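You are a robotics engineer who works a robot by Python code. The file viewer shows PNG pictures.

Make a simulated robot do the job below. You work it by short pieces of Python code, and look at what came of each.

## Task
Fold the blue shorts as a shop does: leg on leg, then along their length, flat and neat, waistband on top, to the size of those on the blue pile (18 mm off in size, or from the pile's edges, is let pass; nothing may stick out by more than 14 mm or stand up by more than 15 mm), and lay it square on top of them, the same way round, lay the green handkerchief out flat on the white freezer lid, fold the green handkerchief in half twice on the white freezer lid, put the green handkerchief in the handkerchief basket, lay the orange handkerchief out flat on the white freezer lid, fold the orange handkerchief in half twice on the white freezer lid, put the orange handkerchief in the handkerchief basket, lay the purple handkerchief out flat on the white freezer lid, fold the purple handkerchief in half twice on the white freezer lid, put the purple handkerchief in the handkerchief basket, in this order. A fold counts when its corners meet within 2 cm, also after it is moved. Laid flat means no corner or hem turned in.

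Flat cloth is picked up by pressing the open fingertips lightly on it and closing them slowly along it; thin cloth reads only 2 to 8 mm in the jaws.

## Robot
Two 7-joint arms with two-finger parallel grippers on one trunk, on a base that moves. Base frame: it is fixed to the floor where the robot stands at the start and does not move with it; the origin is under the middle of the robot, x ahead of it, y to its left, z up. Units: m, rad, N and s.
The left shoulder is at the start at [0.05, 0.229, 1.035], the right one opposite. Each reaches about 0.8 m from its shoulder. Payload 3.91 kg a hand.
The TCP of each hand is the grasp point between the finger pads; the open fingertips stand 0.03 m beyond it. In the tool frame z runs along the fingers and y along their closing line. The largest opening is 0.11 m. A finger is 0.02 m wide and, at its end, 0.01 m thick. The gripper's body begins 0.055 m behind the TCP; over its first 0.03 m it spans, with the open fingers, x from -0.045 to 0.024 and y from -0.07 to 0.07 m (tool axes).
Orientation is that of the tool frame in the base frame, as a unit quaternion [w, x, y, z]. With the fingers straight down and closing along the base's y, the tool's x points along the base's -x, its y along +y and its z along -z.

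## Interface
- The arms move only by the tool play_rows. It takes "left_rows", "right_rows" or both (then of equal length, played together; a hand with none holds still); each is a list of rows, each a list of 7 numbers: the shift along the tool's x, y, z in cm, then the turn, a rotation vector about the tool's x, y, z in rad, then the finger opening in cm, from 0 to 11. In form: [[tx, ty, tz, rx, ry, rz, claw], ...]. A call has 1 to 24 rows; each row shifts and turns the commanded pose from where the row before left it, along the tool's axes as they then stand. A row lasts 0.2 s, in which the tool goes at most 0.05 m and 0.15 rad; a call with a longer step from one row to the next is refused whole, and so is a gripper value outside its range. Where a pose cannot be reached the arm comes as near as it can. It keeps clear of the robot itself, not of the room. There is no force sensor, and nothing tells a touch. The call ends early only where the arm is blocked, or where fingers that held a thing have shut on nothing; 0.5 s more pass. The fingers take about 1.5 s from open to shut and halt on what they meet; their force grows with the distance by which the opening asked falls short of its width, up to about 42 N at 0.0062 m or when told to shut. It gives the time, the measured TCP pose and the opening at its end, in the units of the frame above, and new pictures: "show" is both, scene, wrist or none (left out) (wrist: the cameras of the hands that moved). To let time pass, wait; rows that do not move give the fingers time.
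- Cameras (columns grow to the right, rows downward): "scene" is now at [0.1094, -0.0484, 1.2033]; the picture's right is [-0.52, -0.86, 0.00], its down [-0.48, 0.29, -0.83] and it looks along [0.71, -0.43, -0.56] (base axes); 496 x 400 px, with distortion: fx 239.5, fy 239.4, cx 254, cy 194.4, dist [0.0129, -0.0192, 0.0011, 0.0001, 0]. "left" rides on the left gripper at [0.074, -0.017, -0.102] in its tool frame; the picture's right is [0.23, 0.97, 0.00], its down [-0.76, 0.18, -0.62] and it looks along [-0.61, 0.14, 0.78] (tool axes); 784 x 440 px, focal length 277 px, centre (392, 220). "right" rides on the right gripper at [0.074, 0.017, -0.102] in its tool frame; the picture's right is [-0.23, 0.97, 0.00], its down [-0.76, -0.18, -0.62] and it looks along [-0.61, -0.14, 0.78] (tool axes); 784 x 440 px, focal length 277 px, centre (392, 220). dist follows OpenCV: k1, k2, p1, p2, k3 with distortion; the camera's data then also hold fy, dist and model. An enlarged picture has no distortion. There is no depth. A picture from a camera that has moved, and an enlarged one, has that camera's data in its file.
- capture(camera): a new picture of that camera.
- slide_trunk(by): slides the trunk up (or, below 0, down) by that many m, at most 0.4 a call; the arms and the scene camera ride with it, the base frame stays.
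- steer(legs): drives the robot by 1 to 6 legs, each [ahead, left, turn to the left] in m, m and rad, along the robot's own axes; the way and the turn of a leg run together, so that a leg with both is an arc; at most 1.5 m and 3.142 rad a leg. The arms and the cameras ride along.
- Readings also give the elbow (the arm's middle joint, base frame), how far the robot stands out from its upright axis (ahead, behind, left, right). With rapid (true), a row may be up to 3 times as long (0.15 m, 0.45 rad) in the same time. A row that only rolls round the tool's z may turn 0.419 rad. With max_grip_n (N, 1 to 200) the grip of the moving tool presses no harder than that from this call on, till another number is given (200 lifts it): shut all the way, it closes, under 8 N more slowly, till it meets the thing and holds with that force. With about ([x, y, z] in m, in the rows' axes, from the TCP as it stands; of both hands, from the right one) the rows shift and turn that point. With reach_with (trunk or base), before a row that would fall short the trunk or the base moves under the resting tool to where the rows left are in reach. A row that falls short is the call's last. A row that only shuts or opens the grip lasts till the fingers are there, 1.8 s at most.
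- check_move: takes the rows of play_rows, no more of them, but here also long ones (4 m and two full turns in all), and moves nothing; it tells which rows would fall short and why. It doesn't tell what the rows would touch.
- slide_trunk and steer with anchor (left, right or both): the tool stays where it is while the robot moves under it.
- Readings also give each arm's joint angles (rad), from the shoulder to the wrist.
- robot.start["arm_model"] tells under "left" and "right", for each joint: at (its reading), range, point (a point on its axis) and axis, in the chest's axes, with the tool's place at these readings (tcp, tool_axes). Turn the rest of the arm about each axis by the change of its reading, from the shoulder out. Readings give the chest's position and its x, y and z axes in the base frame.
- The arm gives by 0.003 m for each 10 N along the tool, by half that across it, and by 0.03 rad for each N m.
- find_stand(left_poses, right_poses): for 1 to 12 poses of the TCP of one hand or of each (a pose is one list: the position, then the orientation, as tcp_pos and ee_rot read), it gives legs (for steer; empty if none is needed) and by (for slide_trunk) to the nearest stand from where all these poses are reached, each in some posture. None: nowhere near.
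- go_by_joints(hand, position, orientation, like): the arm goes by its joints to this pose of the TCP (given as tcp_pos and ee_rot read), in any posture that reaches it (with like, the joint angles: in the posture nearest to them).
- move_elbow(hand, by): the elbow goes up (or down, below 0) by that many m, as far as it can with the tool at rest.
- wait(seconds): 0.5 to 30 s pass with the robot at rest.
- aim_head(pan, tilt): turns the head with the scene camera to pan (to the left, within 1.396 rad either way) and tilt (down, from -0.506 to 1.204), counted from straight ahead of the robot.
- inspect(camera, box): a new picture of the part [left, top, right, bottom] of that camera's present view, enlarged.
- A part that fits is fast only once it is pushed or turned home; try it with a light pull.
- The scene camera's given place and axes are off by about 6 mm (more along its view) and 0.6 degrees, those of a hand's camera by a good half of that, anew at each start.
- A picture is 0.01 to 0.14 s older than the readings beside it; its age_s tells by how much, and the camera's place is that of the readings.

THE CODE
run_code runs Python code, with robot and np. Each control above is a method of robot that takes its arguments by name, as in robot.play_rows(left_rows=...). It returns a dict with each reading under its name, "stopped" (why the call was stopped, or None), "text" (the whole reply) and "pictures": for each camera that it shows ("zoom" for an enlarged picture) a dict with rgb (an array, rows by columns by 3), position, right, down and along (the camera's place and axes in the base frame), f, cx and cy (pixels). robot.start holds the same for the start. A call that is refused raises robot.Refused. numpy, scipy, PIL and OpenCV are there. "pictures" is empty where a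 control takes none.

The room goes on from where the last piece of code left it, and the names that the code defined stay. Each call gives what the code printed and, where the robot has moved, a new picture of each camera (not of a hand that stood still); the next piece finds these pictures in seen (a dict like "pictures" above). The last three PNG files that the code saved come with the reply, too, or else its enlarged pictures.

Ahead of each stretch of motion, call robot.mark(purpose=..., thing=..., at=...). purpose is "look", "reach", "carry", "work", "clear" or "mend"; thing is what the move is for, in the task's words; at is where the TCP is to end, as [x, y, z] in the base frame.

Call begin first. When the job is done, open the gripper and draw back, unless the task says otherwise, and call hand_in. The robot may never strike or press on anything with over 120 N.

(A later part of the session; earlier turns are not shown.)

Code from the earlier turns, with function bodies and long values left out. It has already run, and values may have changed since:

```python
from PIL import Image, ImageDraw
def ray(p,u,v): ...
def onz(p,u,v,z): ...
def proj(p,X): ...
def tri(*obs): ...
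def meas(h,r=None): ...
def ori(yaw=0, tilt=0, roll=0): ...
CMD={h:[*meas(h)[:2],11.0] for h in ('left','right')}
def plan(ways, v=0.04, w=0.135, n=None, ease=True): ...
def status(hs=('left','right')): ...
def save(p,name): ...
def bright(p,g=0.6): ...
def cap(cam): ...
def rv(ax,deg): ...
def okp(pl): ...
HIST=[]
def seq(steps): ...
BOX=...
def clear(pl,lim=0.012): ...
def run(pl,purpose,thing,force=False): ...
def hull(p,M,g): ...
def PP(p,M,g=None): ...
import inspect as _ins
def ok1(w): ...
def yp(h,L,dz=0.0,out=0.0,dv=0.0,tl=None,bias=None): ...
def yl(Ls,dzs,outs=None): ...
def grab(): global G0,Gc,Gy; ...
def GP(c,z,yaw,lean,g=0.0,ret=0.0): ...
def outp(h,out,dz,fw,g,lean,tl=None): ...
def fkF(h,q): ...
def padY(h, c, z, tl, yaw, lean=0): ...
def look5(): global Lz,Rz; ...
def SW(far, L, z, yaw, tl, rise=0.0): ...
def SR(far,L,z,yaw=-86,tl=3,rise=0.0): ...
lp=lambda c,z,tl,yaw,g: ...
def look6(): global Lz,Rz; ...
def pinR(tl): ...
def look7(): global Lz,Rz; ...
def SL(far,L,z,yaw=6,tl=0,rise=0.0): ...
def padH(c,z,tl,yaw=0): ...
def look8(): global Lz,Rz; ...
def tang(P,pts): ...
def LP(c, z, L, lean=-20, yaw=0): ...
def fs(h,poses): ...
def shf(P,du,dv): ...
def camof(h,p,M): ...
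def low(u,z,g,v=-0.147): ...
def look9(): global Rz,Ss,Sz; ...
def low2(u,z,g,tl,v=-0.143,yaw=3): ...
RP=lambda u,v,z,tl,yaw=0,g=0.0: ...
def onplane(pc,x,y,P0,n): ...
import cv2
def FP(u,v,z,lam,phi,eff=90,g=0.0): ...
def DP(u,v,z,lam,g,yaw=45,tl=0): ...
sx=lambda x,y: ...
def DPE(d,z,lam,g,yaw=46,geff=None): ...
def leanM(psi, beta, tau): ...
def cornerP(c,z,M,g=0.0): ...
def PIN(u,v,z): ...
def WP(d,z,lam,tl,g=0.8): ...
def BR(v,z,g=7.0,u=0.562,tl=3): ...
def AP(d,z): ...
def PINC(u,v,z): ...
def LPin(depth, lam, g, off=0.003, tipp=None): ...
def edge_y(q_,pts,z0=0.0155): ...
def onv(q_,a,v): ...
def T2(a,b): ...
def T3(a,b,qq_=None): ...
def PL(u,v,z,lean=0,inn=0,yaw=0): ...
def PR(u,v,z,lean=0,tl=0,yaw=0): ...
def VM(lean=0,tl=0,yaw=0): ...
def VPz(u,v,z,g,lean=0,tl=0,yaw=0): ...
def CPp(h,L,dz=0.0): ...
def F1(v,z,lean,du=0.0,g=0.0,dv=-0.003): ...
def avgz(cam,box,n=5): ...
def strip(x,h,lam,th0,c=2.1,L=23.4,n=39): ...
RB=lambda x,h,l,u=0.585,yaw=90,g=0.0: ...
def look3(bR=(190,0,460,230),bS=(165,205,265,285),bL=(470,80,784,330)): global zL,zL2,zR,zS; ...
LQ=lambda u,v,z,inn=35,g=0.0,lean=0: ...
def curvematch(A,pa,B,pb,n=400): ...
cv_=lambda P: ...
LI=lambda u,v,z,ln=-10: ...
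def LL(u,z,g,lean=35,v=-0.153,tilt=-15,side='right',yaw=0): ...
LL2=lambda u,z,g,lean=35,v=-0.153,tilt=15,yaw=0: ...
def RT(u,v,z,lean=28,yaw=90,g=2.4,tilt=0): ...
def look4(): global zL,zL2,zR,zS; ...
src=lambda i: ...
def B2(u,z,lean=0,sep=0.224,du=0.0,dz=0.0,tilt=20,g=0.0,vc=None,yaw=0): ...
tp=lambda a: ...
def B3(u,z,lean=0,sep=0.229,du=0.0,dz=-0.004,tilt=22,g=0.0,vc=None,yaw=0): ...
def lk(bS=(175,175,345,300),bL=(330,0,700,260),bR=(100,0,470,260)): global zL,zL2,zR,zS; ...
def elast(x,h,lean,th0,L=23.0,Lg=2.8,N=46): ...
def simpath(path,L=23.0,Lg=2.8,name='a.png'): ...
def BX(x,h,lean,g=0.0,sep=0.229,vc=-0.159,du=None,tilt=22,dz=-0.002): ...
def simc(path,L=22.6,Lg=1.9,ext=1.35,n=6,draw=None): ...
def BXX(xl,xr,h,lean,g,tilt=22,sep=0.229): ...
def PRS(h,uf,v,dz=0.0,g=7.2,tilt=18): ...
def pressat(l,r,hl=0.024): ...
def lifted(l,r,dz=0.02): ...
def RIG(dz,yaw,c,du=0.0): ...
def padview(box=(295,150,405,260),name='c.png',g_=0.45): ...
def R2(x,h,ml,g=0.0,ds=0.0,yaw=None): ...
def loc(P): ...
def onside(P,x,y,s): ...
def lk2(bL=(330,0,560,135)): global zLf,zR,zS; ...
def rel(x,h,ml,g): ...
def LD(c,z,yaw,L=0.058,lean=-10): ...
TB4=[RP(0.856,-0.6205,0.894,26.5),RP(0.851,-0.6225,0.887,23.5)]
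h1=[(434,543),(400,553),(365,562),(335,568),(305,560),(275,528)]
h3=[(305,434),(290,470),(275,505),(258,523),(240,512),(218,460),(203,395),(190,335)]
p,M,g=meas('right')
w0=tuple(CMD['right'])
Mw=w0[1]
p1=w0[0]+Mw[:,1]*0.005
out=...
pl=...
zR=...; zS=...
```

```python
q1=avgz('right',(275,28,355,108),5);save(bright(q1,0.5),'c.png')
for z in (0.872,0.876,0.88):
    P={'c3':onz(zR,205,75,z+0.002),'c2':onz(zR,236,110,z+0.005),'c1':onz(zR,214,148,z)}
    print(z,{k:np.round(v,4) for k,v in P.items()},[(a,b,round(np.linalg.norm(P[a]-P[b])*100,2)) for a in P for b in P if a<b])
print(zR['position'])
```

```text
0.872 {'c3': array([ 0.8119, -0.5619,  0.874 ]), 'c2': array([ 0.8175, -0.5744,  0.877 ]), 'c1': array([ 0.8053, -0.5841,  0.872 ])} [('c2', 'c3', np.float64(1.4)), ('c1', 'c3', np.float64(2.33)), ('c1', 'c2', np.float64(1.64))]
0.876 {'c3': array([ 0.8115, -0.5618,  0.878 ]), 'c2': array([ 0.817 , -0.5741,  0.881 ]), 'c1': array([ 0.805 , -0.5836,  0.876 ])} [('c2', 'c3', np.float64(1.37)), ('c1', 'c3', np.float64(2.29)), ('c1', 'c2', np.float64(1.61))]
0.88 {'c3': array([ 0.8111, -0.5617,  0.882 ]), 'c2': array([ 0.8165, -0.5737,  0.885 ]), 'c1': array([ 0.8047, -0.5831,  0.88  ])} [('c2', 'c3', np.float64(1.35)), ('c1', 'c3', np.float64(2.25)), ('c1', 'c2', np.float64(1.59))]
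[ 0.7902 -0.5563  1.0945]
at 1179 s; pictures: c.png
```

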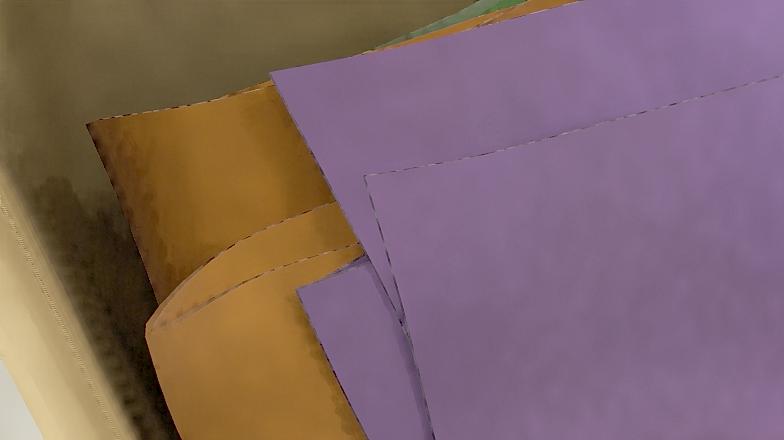

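```python
import io,contextlib
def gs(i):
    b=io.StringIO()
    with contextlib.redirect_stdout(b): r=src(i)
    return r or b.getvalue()
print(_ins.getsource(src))
for i in range(225,262):
    s=gs(i)
    if 'run(' in s or 'play(' in s:
        print('-----',i);print('\n'.join(l[:260] for l in s.splitlines() if not l.lstrip().startswith(('S1=','R1=','L1=','save(','Image.'))))
```

```text
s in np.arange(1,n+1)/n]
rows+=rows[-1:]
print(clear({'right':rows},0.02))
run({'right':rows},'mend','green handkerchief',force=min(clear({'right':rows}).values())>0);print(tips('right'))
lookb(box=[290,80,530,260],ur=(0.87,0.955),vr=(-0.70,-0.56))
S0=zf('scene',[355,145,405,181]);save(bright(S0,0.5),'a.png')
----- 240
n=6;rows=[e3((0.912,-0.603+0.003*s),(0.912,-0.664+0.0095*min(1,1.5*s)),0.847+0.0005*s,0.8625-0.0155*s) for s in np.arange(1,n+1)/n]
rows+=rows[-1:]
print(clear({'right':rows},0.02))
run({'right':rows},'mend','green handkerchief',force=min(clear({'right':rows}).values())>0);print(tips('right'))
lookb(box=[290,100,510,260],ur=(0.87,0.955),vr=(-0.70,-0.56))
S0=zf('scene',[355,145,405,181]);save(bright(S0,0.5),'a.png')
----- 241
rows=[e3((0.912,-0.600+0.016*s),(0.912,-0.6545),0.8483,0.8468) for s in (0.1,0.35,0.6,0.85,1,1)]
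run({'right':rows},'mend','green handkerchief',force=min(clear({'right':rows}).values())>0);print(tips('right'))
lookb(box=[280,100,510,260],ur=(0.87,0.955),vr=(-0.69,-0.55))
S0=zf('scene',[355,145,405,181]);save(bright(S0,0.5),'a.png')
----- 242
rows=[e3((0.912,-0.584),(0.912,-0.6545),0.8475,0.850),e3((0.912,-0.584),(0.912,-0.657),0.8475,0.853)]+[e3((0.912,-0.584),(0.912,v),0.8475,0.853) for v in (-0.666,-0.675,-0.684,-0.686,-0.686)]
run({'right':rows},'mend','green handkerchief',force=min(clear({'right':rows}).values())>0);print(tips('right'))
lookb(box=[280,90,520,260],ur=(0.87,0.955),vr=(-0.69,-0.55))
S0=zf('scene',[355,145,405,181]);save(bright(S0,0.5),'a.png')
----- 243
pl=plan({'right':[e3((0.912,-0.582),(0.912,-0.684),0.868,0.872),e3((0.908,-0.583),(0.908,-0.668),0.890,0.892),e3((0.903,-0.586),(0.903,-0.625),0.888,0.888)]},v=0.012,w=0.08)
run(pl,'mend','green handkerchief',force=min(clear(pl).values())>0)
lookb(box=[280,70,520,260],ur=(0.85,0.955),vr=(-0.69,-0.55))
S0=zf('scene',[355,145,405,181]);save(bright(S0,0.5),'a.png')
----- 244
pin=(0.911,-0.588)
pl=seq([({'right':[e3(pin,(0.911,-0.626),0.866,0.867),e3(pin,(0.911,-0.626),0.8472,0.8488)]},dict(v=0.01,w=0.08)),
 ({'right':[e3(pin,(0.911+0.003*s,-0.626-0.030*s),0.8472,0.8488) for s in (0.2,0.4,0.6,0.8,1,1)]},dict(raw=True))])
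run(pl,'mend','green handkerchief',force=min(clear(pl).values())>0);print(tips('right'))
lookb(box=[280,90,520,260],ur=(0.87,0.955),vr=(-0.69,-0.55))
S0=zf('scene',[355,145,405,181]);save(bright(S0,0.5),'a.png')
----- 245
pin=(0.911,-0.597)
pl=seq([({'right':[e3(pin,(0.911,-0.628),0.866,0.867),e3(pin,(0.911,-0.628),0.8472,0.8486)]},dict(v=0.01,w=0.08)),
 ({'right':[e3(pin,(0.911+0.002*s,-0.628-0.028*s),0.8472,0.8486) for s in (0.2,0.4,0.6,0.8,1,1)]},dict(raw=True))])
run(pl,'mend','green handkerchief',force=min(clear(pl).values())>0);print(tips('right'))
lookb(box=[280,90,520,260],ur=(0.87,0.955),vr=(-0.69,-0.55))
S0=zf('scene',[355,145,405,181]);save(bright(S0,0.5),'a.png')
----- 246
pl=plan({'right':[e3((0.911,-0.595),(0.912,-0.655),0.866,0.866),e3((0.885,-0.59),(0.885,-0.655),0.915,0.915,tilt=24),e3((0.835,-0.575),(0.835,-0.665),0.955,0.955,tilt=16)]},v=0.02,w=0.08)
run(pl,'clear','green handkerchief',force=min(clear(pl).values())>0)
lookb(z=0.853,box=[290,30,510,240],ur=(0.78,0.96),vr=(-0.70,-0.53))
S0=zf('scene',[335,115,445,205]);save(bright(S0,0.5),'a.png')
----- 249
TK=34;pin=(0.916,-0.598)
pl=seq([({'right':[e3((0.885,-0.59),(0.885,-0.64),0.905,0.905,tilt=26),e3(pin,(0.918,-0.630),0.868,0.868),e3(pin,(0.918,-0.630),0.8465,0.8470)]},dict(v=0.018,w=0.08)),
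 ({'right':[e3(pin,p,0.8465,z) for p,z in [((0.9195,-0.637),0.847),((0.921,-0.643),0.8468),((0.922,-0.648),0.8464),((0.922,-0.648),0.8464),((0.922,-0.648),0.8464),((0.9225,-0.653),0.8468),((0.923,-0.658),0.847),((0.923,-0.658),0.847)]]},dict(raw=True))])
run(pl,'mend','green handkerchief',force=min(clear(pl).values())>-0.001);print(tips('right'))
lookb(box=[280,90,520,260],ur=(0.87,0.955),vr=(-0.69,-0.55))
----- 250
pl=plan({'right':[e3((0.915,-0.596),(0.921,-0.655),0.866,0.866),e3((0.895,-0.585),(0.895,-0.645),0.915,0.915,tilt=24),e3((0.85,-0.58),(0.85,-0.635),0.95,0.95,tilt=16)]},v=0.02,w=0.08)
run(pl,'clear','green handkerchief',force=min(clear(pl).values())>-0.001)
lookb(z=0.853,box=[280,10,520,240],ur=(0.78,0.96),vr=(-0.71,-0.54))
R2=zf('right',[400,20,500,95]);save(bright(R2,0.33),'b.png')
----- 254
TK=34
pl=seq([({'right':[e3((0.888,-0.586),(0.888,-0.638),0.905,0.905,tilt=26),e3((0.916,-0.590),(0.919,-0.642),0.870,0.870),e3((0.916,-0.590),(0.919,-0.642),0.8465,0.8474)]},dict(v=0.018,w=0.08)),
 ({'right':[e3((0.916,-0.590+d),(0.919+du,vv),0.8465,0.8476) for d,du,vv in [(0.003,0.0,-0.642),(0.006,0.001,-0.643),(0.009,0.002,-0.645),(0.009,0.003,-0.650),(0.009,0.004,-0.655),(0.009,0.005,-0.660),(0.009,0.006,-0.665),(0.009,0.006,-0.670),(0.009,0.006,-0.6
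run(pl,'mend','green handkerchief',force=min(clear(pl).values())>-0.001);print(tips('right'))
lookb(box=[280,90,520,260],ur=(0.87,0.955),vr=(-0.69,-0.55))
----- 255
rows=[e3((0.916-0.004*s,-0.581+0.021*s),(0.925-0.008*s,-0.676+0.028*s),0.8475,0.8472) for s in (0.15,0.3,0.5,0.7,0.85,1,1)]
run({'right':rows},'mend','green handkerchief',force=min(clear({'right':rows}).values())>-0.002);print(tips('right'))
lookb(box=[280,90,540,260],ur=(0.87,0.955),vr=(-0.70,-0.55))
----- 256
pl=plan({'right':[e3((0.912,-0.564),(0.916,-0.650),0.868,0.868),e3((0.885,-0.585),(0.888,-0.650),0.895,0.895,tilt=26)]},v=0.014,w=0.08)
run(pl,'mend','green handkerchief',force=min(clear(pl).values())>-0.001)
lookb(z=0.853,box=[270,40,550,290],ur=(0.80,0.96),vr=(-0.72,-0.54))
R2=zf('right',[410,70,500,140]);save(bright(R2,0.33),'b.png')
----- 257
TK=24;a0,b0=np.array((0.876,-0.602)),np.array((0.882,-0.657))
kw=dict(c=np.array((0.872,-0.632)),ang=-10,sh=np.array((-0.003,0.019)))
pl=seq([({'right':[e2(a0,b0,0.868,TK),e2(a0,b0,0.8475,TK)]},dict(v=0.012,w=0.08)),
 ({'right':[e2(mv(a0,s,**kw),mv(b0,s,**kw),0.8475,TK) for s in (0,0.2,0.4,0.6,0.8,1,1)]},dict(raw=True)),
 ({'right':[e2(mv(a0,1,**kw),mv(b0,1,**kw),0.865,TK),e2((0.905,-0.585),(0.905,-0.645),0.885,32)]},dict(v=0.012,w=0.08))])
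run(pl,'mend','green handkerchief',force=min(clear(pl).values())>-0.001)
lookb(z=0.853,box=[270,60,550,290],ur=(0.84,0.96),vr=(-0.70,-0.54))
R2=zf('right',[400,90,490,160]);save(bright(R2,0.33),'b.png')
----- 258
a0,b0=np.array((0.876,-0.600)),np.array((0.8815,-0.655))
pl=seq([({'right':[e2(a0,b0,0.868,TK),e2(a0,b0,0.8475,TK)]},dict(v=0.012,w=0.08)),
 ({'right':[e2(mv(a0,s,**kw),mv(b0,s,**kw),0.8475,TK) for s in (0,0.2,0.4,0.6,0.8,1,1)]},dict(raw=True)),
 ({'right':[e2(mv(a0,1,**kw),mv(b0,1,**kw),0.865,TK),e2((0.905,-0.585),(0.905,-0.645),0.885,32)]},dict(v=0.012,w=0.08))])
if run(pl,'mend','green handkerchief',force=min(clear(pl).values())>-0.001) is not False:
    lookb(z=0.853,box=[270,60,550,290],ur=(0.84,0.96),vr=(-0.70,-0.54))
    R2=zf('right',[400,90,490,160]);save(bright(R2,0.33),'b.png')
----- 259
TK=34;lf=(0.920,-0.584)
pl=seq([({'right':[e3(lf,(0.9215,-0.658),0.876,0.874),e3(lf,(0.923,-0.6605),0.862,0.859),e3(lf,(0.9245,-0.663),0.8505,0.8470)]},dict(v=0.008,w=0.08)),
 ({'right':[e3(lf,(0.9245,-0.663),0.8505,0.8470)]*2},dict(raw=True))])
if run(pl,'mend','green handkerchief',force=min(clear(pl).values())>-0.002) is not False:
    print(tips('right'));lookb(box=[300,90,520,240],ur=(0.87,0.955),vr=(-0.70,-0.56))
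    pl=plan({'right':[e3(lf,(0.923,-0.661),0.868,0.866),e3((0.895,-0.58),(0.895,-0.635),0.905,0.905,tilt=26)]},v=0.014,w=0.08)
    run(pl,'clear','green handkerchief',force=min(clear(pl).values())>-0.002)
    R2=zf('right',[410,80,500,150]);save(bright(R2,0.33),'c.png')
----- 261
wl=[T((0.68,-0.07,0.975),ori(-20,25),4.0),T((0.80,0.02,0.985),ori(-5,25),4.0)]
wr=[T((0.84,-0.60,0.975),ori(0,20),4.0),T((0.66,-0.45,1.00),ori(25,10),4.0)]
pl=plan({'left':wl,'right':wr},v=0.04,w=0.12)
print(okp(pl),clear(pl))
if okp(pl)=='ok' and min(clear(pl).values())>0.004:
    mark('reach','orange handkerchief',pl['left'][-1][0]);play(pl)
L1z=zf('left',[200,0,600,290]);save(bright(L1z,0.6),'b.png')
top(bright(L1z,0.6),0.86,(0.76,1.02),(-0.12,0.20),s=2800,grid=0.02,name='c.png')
at 1179 s; pictures: none, as the robot has not moved
```

```python
zRa=avgz('right',(255,10,425,150),3);q1a=q1
def MV(roll=0,tl=12,yaw=0): return rv([0,0,1],yaw)@rv([1,0,0],-roll)@ori(0,tl)
def LF(u,v,z,g,roll=0,tl=12,yaw=0):
    # pose from the inner tip edge (centre) of the finger on the +v side
    M=MV(roll,tl,yaw);y=M[:,1]*np.sign(M[1,1]);return PP(np.array([u,v,z])-y*g/200,M,g)
print(MV(8)[:,2])
w=[RP(0.822,-0.615,0.965,18,-40,4.0),LF(0.824,-0.560,0.935,6.5,4,13)]
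pl=plan({'right':w},v=0.02,w=0.12);print(okp(pl),clear(pl))
nx=plan({'right':[w[-1],LF(0.824,-0.557,0.868,6.8,8,12)]},v=0.02);print(okp(nx),clear(nx))
if run(pl,'mend','purple handkerchief'):
    Rc=cap('right');x,y=proj(Rc,[(0.83,-0.575,0.875)])[0];print(x,y)
    zR=avgz('right',(x-90,y-55,x+90,y+50),3);save(bright(zR,0.5),'c.png');save(bright(zRa,0.5),'b.png')
```

```text
[ 0.2079 -0.1361 -0.9686]
ok {'hands': 0.433}
ok {'hands': 0.445, 'right-bk_left': -0.002}
ok 14 {'hands': 0.433}
right pos [ 0.8174 -0.5906  0.9671] err mm [ 0.2 -0.2  0.7] rot err 0.002 gap 0.065 q [1.658, 0.567, -2.079, 0.911, -1.361, 1.063, 0.312] elb [ 0.4918 -0.6344  1.237 ]
base [ 0.1787 -0.2536] -0.008 chest z 1.223 out [0.72, 0.3, 0.52, 0.45] t 1182.2
361.56586764775466 153.1566498883098
at 1182 s; pictures: scene, right, c.png, b.png
```

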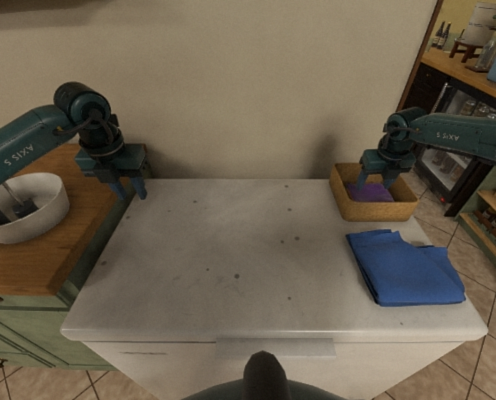

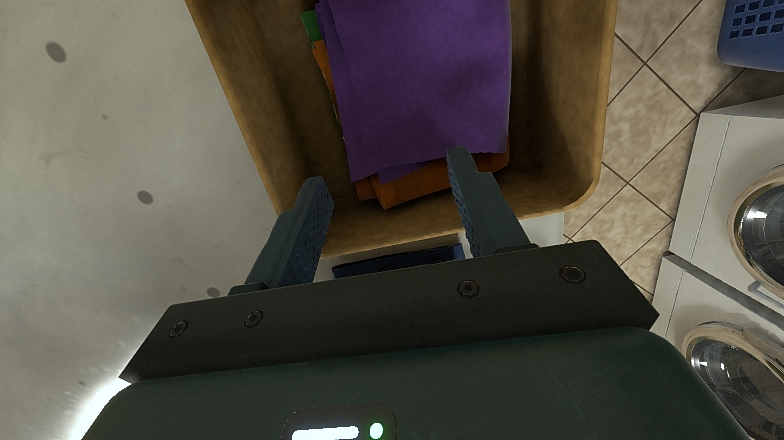

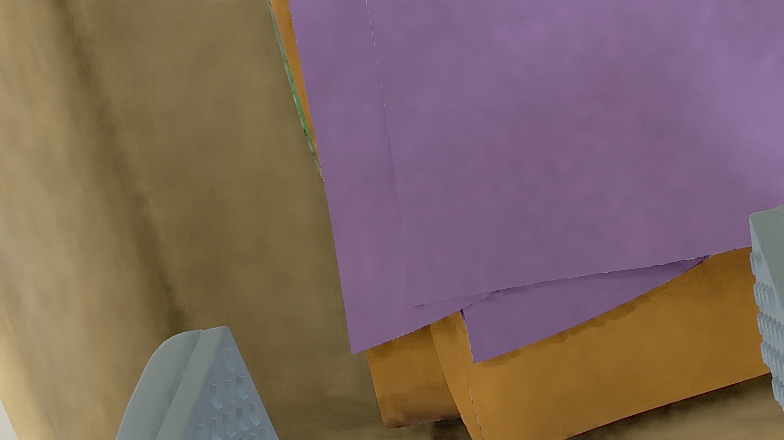

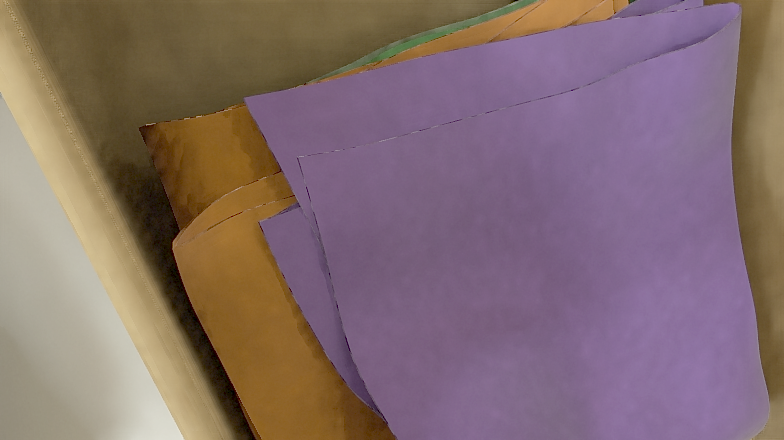

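```python
PT={}
for nm,a,b in [('c3',(244,97),(351,354)),('c2',(297,157),(412,307)),('c1',(259,223),(474,362)),('or low corner',(139,127),(385,428))]:
    X,e=tri((zRa,*a),(zR,*b));PT[nm]=X;print(nm,X,e)
print('c4',tri((q1a,362,257),(zR,461,310)))
print('c3 hem',np.round(curvematch(zR,[(338,270),(323,180),(305,90),(291,5)],zRa,[(244,97),(310,81),(400,64),(500,41),(600,21),(700,7)]),4))
print('c2 hem',np.round(curvematch(zR,[(402,235),(388,140),(372,40)],zRa,[(297,157),(400,135),(500,110),(600,80),(700,43)]),4))
print('or low hem',np.round(curvematch(zR,[(376,390),(367,352)],zRa,[(139,127),(190,117),(243,104)]),4))
print('green/or edge',np.round(curvematch(zR,[(316,165),(300,120),(285,65),(270,5)],zRa,[(310,79),(340,67),(380,48),(440,25),(520,0)]),4))
print('top edge',np.round(curvematch(zR,[(520,285),(620,269),(700,257),(745,247)],zRa,[(297,157),(315,215),(335,290),(352,365),(385,420),(397,438)]),4))
Rc=cap('right');print('wall rim',[np.round(onz(Rc,*a,0.925),4) for a in [(205,0),(250,100),(280,170)]],'foot',[np.round(onz(zR,*a,0.8505),4) for a in [(75,30),(130,180),(180,310)]])
print(zR['position'])
```

```text
c3 [ 0.8112 -0.5619  0.8796] [0.0002, 0.0002]
c2 [ 0.817  -0.5746  0.8785] [0.0004, 0.0004]
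c1 [ 0.8045 -0.5834  0.8793] [0.0001, 0.0001]
or low corner [ 0.7903 -0.5614  0.864 ] [0.0003, 0.0003]
c4 (array([ 0.8137, -0.5828,  0.8756]), [0.0004, 0.0004])
c3 hem [[ 0.8248 -0.5626  0.8712  0.    ]
 [ 0.8405 -0.564   0.8681  0.    ]
 [ 0.8559 -0.5653  0.8674  0.    ]
 [ 0.8695 -0.5662  0.8625  0.    ]]
c2 hem [[ 0.8283 -0.5757  0.8712  0.    ]
 [ 0.8446 -0.5773  0.8685  0.    ]
 [ 0.861  -0.5787  0.8645  0.    ]]
or low hem [[ 0.7998 -0.5624  0.868   0.    ]
 [ 0.8077 -0.5629  0.8681  0.    ]]
green/or edge [[ 0.8421 -0.5616  0.8572  0.    ]
 [ 0.8504 -0.561   0.8565  0.    ]
 [ 0.8601 -0.5606  0.8532  0.    ]
 [ 0.8705 -0.5605  0.8503  0.    ]]
top edge [[ 0.8158 -0.5947  0.8763  0.    ]
 [ 0.8137 -0.6131  0.873   0.    ]
 [ 0.8139 -0.6271  0.8781  0.    ]
 [ 0.8152 -0.6344  0.883   0.    ]]
wall rim [array([ 0.922 , -0.5305,  0.925 ]), array([ 0.8785, -0.5323,  0.925 ]), array([ 0.8402, -0.5331,  0.925 ])] foot [array([ 0.8744, -0.5242,  0.8505]), array([ 0.8467, -0.5243,  0.8505]), array([ 0.8201, -0.5249,  0.8505])]
[ 0.8672 -0.6029  1.0841]
at 1182 s; pictures: none, as the robot has not moved
```

```python
status()
```

```text
left pos [0.701  0.0174 1.0522] err mm [0.  0.  0.3] rot err 0.0 gap 0.0357 q [1.29, 0.831, -1.112, 1.606, -1.852, 1.714, 0.691] elb [0.4403 0.1919 1.17  ]
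right pos [ 0.8174 -0.5906  0.9671] err mm [ 0.2 -0.2  0.7] rot err 0.002 gap 0.065 q [1.658, 0.567, -2.079, 0.911, -1.361, 1.063, 0.312] elb [ 0.4918 -0.6344  1.237 ]
base [ 0.1787 -0.2536] -0.008 chest z 1.223 out [0.72, 0.3, 0.52, 0.45] t 1182.2
at 1182 s; pictures: none, as the robot has not moved
```

```python
a=cap('right');save(a,'a.png')
print(proj(a,[[0.8112,-0.5619,0.8796],[0.8045,-0.5834,0.8793],[0.92,-0.56,0.87],[0.81,-0.685,0.87]]))
z=avgz('right',(330,190,470,290),5);save(bright(z,0.6),'b.png')
s=cap('scene');print(proj(s,[[0.8112,-0.5619,0.8796]]));save(s,'c.png')
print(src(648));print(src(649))
```

```text
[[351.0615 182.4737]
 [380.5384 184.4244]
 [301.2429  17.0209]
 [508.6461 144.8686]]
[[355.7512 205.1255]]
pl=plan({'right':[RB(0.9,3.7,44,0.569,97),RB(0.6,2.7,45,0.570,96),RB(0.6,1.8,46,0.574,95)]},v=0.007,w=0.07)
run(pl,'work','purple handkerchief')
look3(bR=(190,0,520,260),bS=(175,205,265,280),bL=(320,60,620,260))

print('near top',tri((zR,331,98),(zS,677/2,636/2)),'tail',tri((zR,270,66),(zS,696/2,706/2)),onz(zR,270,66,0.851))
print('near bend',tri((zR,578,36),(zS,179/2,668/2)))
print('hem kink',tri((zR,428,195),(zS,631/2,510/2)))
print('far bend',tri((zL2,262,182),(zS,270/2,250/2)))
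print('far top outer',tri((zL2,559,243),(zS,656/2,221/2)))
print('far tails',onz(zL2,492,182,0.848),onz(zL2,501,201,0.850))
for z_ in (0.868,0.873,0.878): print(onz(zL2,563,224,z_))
at 1182 s; pictures: a.png, b.png, c.png
```

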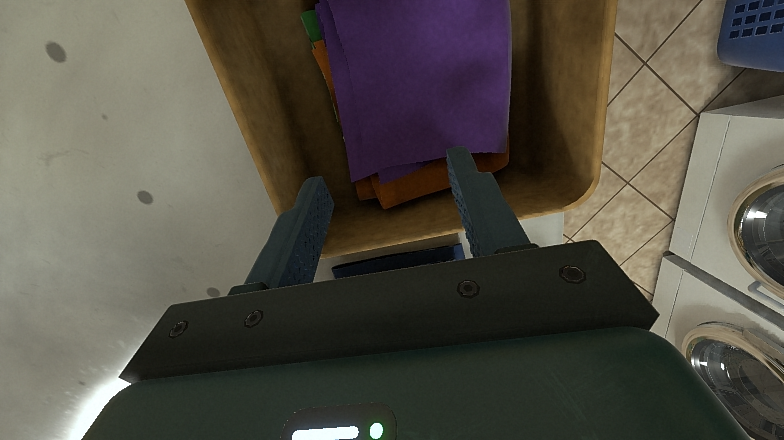

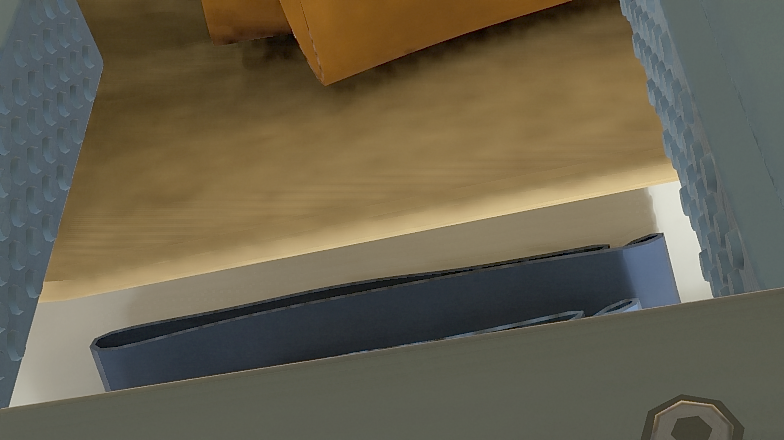

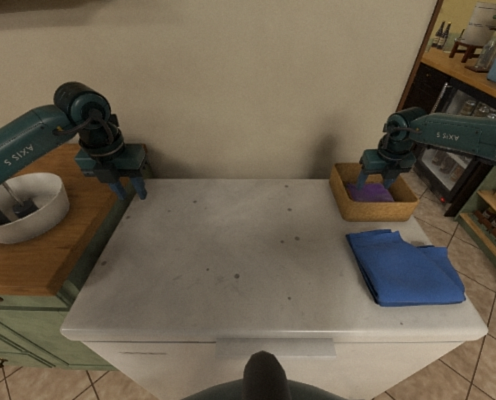

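```python
zR1=avgz('right',(310,130,450,220),6);save(bright(zR1,0.55),'a.png')
zR2=avgz('right',(280,0,540,220),6);save(bright(zR2,0.55),'b.png')
zS=avgz('scene',(325,150,425,230),6);save(bright(zS,0.6),'c.png')
print(len(HIST) if 'HIST' in globals() else None)
print(BOX)
```

```text
12
{'pile': ((0.512, -0.73, 0.8), (0.72, -0.498, 0.903)), 'counter': ((0.535, 0.175, 0.8), (1.1, 0.9, 0.915)), 'lid': ((0.474, -0.735, 0.7), (0.99, 0.15, 0.848)), 'bk_near': ((0.765, -0.72, 0.8), (0.787, -0.512, 0.928)), 'bk_far': ((0.965, -0.72, 0.8), (0.99, -0.512, 0.928)), 'bk_left': ((0.765, -0.531, 0.8), (0.99, -0.512, 0.927)), 'bk_right': ((0.765, -0.722, 0.8), (0.99, -0.709, 0.927)), 'wall': ((1.05, -1.0, 0.8), (1.2, 0.9, 2)), 'bowl': ((0.66, 0.26, 0.8), (0.9, 0.5, 1.02)), 'handle': ((0.441, -0.435, 0.8), (0.476, -0.174, 0.827))}
at 1182 s; pictures: a.png, b.png, c.png
```

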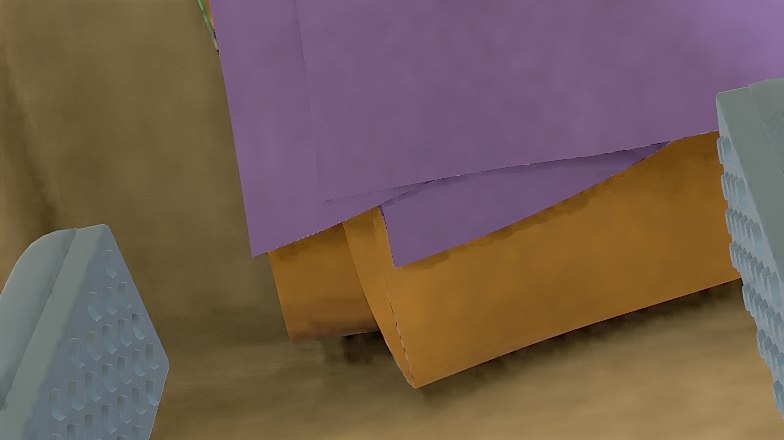

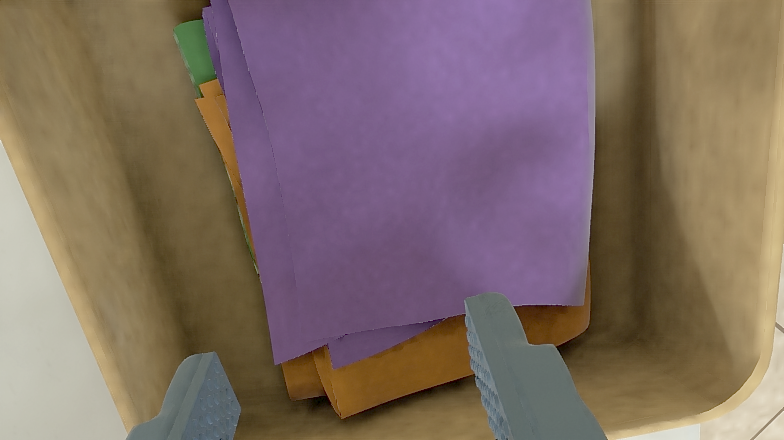

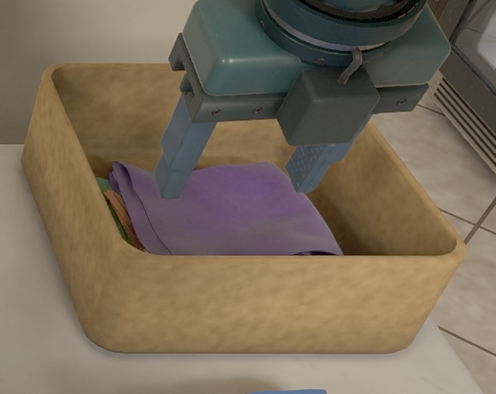

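```python
pl=plan({'right':[LF(0.821,-0.557,0.905,5.8,4,12),LF(0.820,-0.5555,0.886,5.2,4,12)]},v=0.012,w=0.07)
print(clear(pl),okp(pl))
for r_ in (3,4,5,6):
    print(r_,clear({'right':[LF(0.820,-0.5555,0.869,5.2,r_,12)]}))
H_=(hull(*LF(0.820,-0.5555,0.869,5.2,4,12)));print(np.round(H_[(H_[:,2]<0.935)&(H_[:,1]>-0.56)],4))
```

```text
{'hands': 0.444, 'right-bk_left': 0.006} ok
3 {'hands': 0.45, 'right-bk_near': 0.011, 'right-bk_left': 0.002}
4 {'hands': 0.448, 'right-bk_near': 0.011, 'right-bk_left': 0.001}
5 {'hands': 0.446, 'right-bk_near': 0.011, 'right-bk_left': -0.0}
6 {'hands': 0.444, 'right-bk_near': 0.011, 'right-bk_left': -0.001}
[[ 0.804  -0.5376  0.8951]
 [ 0.8235 -0.5373  0.8992]
 [ 0.7977 -0.5316  0.9241]
 [ 0.8173 -0.5313  0.9282]]
at 1182 s; pictures: scene
```

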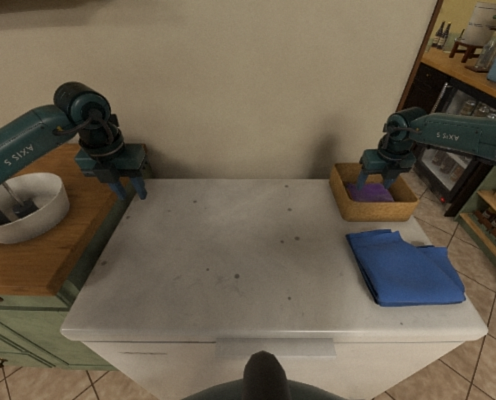

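```python
pl=plan({'right':[LF(0.820,-0.558,0.905,5.4,3,12),LF(0.818,-0.557,0.886,4.6,2.5,12)]},v=0.012,w=0.07)
run(pl,'mend','purple handkerchief')
def lookB(bR=(290,130,450,250),n=4):
    global zR,zS
    zR=avgz('right',bR,n);im=bright(zR,0.55)['rgb'].copy();Image.fromarray(im).save('a.png')
    zS=avgz('scene',(335,165,405,220),n);save(bright(zS,0.6),'b.png')
    pp,M,g=meas('right');y=M[:,1]*np.sign(M[1,1]);tip=pp+0.03*M[:,2]
    print('left tip',np.round(tip+y*g/2,4),'right tip',np.round(tip-y*g/2,4),'gap',g)
    for s_ in (1,-1):
        print(np.round(proj(zR,[tip+s_*y*g/2+M[:,0]*xx-M[:,2]*zz for xx in (0.01,-0.01) for zz in (0,0.01)])).tolist())
lookB()
```

```text
ok 5 {'hands': 0.445, 'right-bk_left': 0.009}
right pos [ 0.8118 -0.5791  0.9161] err mm [ 0.1 -0.4 -0.2] rot err 0.002 gap 0.0461 q [1.555, 0.536, -2.066, 0.867, -1.354, 0.995, 0.314] elb [ 0.4974 -0.626   1.2089]
base [ 0.1787 -0.2536] -0.008 chest z 1.223 out [0.72, 0.3, 0.52, 0.44] t 1183.8
left tip [ 0.8181 -0.5574  0.8858] right tip [ 0.8182 -0.6034  0.8878] gap 0.0461
[[284.0, 156.0], [274.0, 191.0], [328.0, 266.0], [320.0, 304.0]]
[[598.0, 88.0], [605.0, 122.0], [618.0, 208.0], [626.0, 245.0]]
at 1184 s; pictures: scene, right, a.png, b.png
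```

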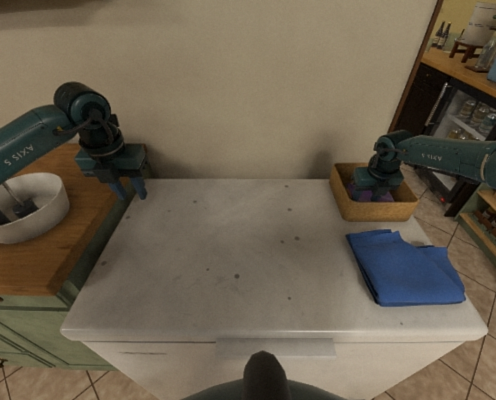

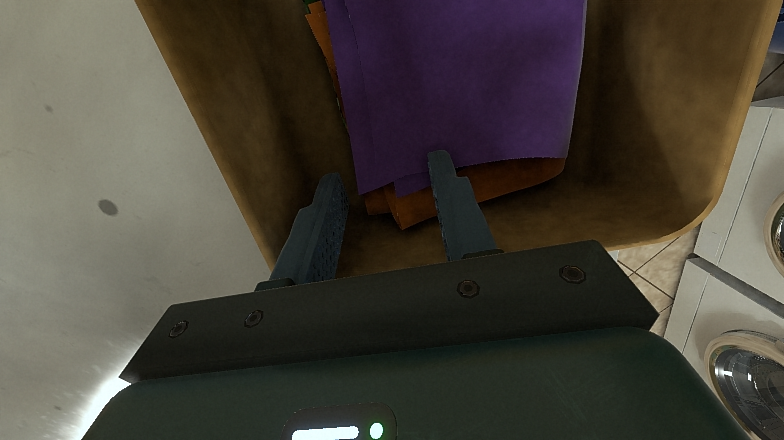

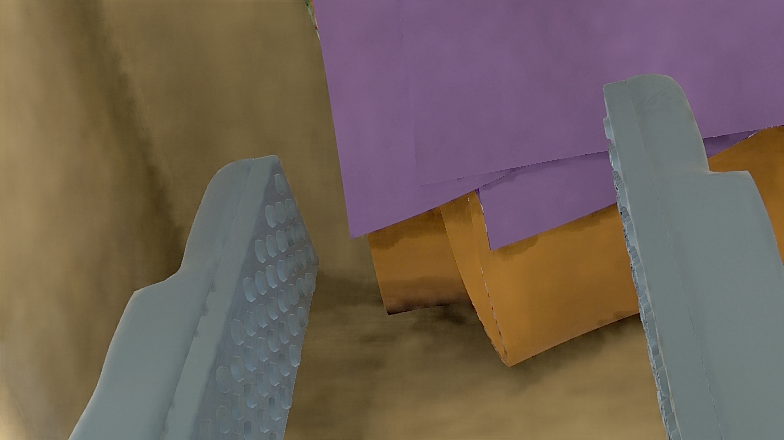

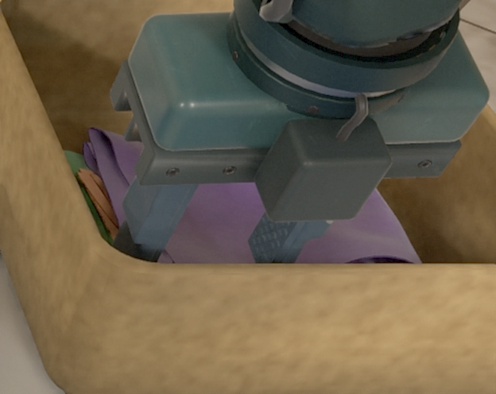

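```python
zRb=zR
for nm,a_,b_ in (('c3',(252,256),(351,237)),('c1',(396,267),(491,249)),('c2',(322,202),(417,186)),('or low',(290,338),(388,314)),('or top',(415,387),(508,365))):
    print(nm,tri((zR1,*a_),(zRb,*b_)))
z=avgz('right',(345,160,425,205),8);im=bright(z,0.5)['rgb'].astype(float);im=np.clip((im-im.mean((0,1)))*2.2+im.mean((0,1)),0,255).astype(np.uint8);Image.fromarray(im).save('a.png');zRc=z
```

```text
c3 (array([ 0.8136, -0.5636,  0.8882]), [0.0003, 0.0003])
c1 (array([ 0.8057, -0.5836,  0.8842]), [0.0004, 0.0004])
c2 (array([ 0.8184, -0.5752,  0.8853]), [0.0006, 0.0006])
or low (array([ 0.7986, -0.565 ,  0.8849]), [0.0002, 0.0002])
or top (array([ 0.7877, -0.5824,  0.8892]), [0.0004, 0.0004])
at 1184 s; pictures: a.png
```

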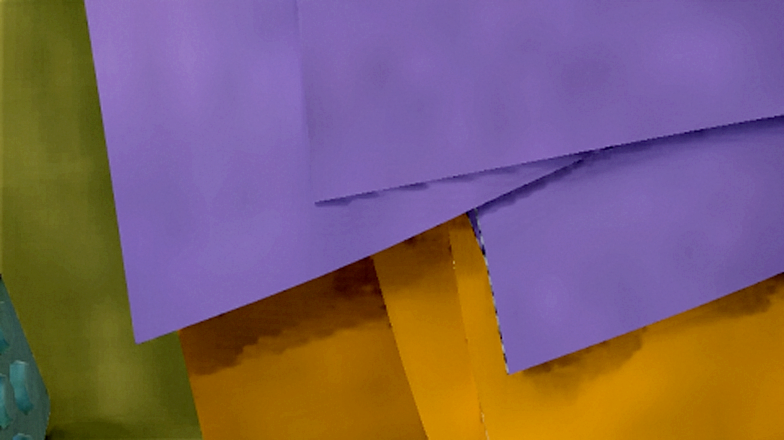

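```python
import linecache
ks=sorted(int(k[4:]) for k in linecache.cache if k.startswith('code') and k[4:].isdigit());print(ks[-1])
for k in ks[-16:-6]:
    s_=gs(k)
    if 'zRa' in s_ or 'q1a' in s_: print('#',k);print(s_[:1500])
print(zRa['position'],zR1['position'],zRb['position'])
```

```text
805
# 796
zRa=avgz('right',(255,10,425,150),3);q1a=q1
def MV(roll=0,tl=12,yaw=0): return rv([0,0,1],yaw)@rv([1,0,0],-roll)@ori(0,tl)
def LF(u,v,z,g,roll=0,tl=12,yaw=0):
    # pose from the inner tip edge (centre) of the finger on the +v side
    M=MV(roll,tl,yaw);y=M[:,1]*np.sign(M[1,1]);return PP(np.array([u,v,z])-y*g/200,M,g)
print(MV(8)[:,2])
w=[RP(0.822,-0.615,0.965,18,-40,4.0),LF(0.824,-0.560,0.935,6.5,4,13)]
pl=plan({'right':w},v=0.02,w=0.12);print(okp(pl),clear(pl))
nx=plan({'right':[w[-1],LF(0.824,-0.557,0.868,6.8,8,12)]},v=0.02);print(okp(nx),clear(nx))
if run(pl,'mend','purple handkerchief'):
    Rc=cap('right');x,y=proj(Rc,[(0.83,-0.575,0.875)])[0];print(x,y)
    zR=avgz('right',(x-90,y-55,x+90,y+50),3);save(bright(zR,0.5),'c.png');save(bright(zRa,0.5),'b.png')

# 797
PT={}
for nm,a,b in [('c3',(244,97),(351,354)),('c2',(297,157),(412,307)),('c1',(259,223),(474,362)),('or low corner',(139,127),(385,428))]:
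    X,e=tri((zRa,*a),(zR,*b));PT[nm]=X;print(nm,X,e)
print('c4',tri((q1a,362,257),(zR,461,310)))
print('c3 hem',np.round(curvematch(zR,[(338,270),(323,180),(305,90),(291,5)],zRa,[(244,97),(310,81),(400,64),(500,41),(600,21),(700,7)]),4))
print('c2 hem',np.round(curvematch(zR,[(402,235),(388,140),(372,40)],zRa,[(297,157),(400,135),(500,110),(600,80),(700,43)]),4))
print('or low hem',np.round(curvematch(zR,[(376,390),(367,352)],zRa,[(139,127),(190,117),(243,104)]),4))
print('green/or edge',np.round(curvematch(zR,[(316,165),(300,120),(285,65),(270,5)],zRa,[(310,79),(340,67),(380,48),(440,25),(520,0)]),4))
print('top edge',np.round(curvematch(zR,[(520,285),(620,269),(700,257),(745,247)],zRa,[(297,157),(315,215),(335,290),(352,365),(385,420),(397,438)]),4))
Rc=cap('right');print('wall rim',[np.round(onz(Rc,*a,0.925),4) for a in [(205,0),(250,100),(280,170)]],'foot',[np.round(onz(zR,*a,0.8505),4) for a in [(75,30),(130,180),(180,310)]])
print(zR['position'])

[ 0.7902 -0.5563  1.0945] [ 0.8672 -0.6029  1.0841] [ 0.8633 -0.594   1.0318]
at 1184 s; pictures: none, as the robot has not moved
```

```python
for nm,o_,a_,b_ in (('c3',(244,97),(252,256),(351,237)),('c1',(259,223),(396,267),(491,249)),('c2',(297,157),(322,202),(417,186)),('or low',(139,127),(290,338),(388,314))):
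    print(nm,tri((zRa,*o_),(zR1,*a_),(zRb,*b_)),tri((zRa,*o_),(zRb,*b_)))
for z_ in (0.875,0.88,0.885): print(z_,onz(zRb,351,237,z_),onz(zRb,491,249,z_))
save(bright(zRa,0.5),'a.png')
```

```text
c3 (array([ 0.8112, -0.5619,  0.8803]), [0.0002, 0.0004, 0.0003]) (array([ 0.8112, -0.5617,  0.8809]), [0.0001, 0.0001])
c1 (array([ 0.8045, -0.5833,  0.8806]), [0.0001, 0.0005, 0.0004]) (array([ 0.8044, -0.583 ,  0.8814]), [0.0, 0.0])
c2 (array([ 0.817 , -0.5744,  0.8798]), [0.0003, 0.0007, 0.0005]) (array([ 0.817 , -0.574 ,  0.8807]), [0.0, 0.0])
or low (array([ 0.7905, -0.5613,  0.8649]), [0.0005, 0.0011, 0.0008]) (array([ 0.7903, -0.5614,  0.8663]), [0.0003, 0.0003])
0.875 [ 0.8091 -0.5605  0.875 ] [ 0.802  -0.5825  0.875 ]
0.88 [ 0.8108 -0.5616  0.88  ] [ 0.8039 -0.5829  0.88  ]
0.885 [ 0.8126 -0.5627  0.885 ] [ 0.8059 -0.5833  0.885 ]
at 1184 s; pictures: a.png
```

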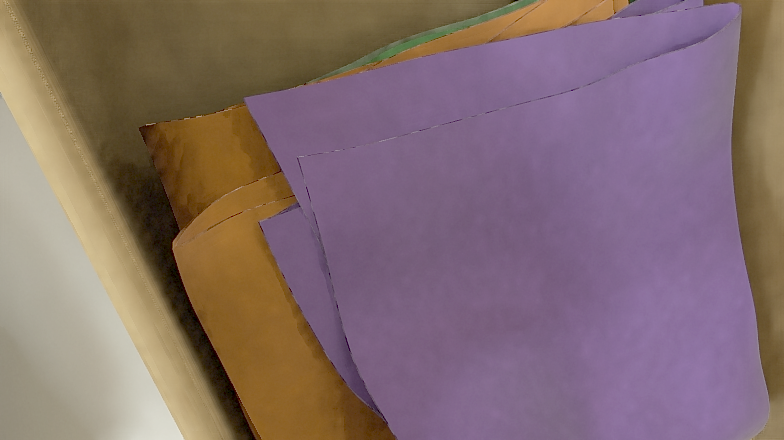

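```python
pl=seq([({'right':[LF(0.818,-0.5578,0.872,4.6,3.5,12)]},dict(v=0.005,w=0.05))])
run(pl,'mend','purple handkerchief',force=min(clear(pl).values())>0.0025)
lookB((310,135,450,235))
```

```text
ok 3 {'hands': 0.445, 'right-bk_near': 0.009, 'right-bk_left': 0.003}
right pos [ 0.812  -0.5789  0.9034] err mm [0.2 0.1 0.7] rot err 0.004 gap 0.0461 q [1.529, 0.518, -2.072, 0.845, -1.365, 0.977, 0.316] elb [ 0.4987 -0.6214  1.2019]
base [ 0.1787 -0.2536] -0.008 chest z 1.223 out [0.72, 0.3, 0.52, 0.44] t 1184.7
left tip [ 0.8182 -0.5575  0.8728] right tip [ 0.8183 -0.6036  0.8754] gap 0.0461
[[216.0, 164.0], [203.0, 207.0], [268.0, 296.0], [259.0, 342.0]]
[[592.0, 84.0], [601.0, 124.0], [617.0, 228.0], [626.0, 272.0]]
at 1185 s; pictures: scene, right, a.png, b.png
```

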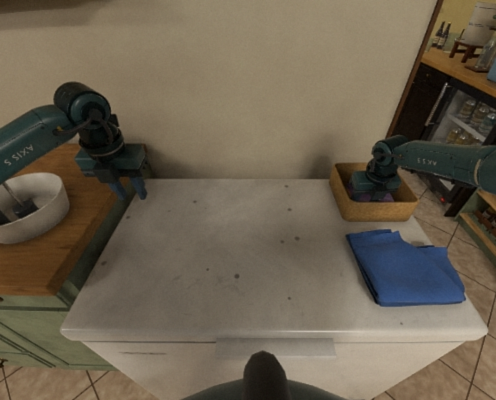

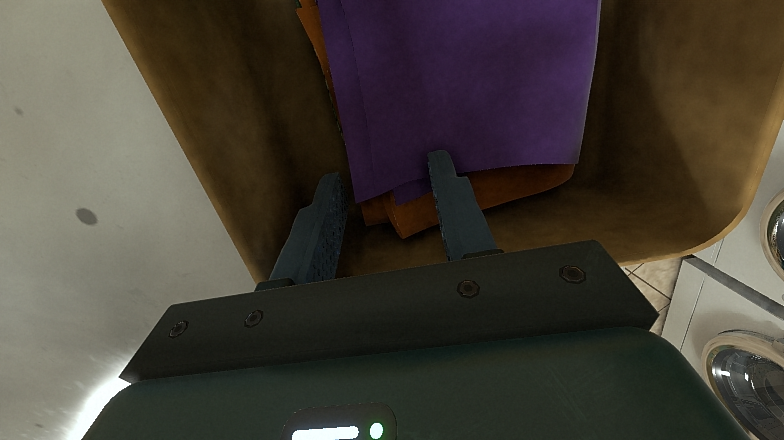

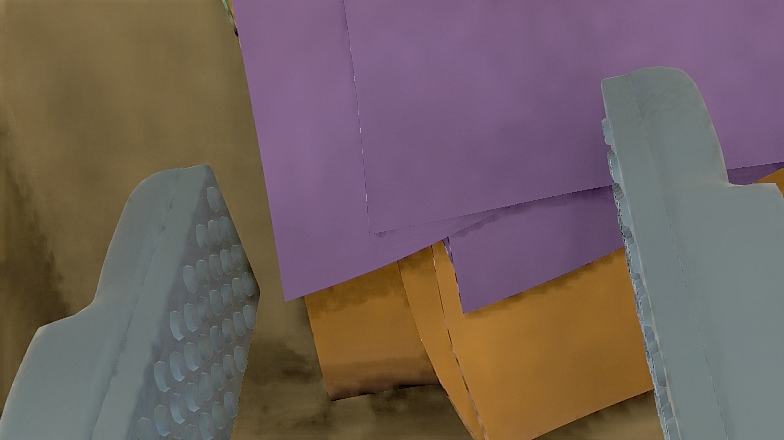

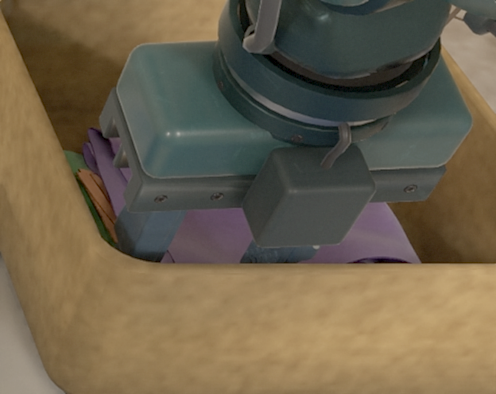

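```python
for nm,a_,X in (('c3',(286,301),(0.8112,-0.5618,0.8806)),('c2',(371,234),(0.817,-0.574,0.8803)),('c1',(464,314),(0.8045,-0.583,0.881)),('or low',(329,401),(0.7904,-0.5614,0.866))):
    o,d=ray(zR,*a_);print(nm,np.round(proj(zR,[X])[0]),a_,'same u ->',np.round(o+d*(X[0]-o[0])/d[0],4),'same v ->',np.round(onv(zR,a_,X[1]),4))
pp,M,g=meas('right')
for a_ in ((208,165),(259,292)): print('pad',np.round(onz(zR,*a_,0.8728+(0.002 if a_[0]==208 else -0.002)),4))
for a_ in ((286,301),(270,210),(255,125),(240,40)):
    print([np.round(onz(zR,*a_,z_),4) for z_ in (0.872,0.877)])
```

```text
c3 [284. 300.] (286, 301) same u -> [ 0.8112 -0.5621  0.8811] same v -> [ 0.8107 -0.5618  0.8797]
c2 [369. 234.] (371, 234) same u -> [ 0.817  -0.5743  0.8804] same v -> [ 0.8163 -0.574   0.8783]
c1 [465. 314.] (464, 314) same u -> [ 0.8045 -0.5829  0.8809] same v -> [ 0.8049 -0.583   0.8818]
or low [334. 394.] (329, 401) same u -> [ 0.7904 -0.5609  0.868 ] same v -> [ 0.7916 -0.5614  0.8705]
pad [ 0.8281 -0.5564  0.8748]
pad [ 0.8093 -0.5567  0.8708]
[array([ 0.8078, -0.5601,  0.872 ]), array([ 0.8096, -0.5612,  0.877 ])]
[array([ 0.8201, -0.5616,  0.872 ]), array([ 0.8216, -0.5626,  0.877 ])]
[array([ 0.8309, -0.5628,  0.872 ]), array([ 0.832 , -0.5639,  0.877 ])]
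[array([ 0.8411, -0.5641,  0.872 ]), array([ 0.8419, -0.565 ,  0.877 ])]
at 1185 s; pictures: none, as the robot has not moved
```

```python
pl={'right':[LF(0.818,-0.5608,0.8725,4.3,3.5,12),LF(0.818,-0.5638,0.873,4.0,3.5,12),LF(0.818,-0.5658,0.875,4.0,3.5,12),LF(0.818,-0.5680,0.879,4.0,3.5,12),LF(0.8182,-0.5700,0.883,4.0,3.5,12)]}
run(pl,'mend','purple handkerchief',force=True)
lookB((310,135,450,235))
```

```text
ok 5 {'hands': 0.448, 'right-bk_near': 0.009, 'right-bk_left': 0.006}
right pos [ 0.8118 -0.588   0.9142] err mm [-0.2  0.1  0.7] rot err 0.004 gap 0.0403 q [1.548, 0.541, -2.066, 0.853, -1.363, 0.993, 0.298] elb [ 0.4957 -0.6278  1.2069]
base [ 0.1787 -0.2536] -0.008 chest z 1.223 out [0.72, 0.3, 0.52, 0.44] t 1186.0
left tip [ 0.818  -0.5696  0.8837] right tip [ 0.8181 -0.6098  0.8861] gap 0.0403
[[242.0, 162.0], [230.0, 205.0], [292.0, 295.0], [284.0, 341.0]]
[[571.0, 92.0], [578.0, 132.0], [597.0, 235.0], [605.0, 280.0]]
at 1186 s; pictures: scene, right, a.png, b.png
```

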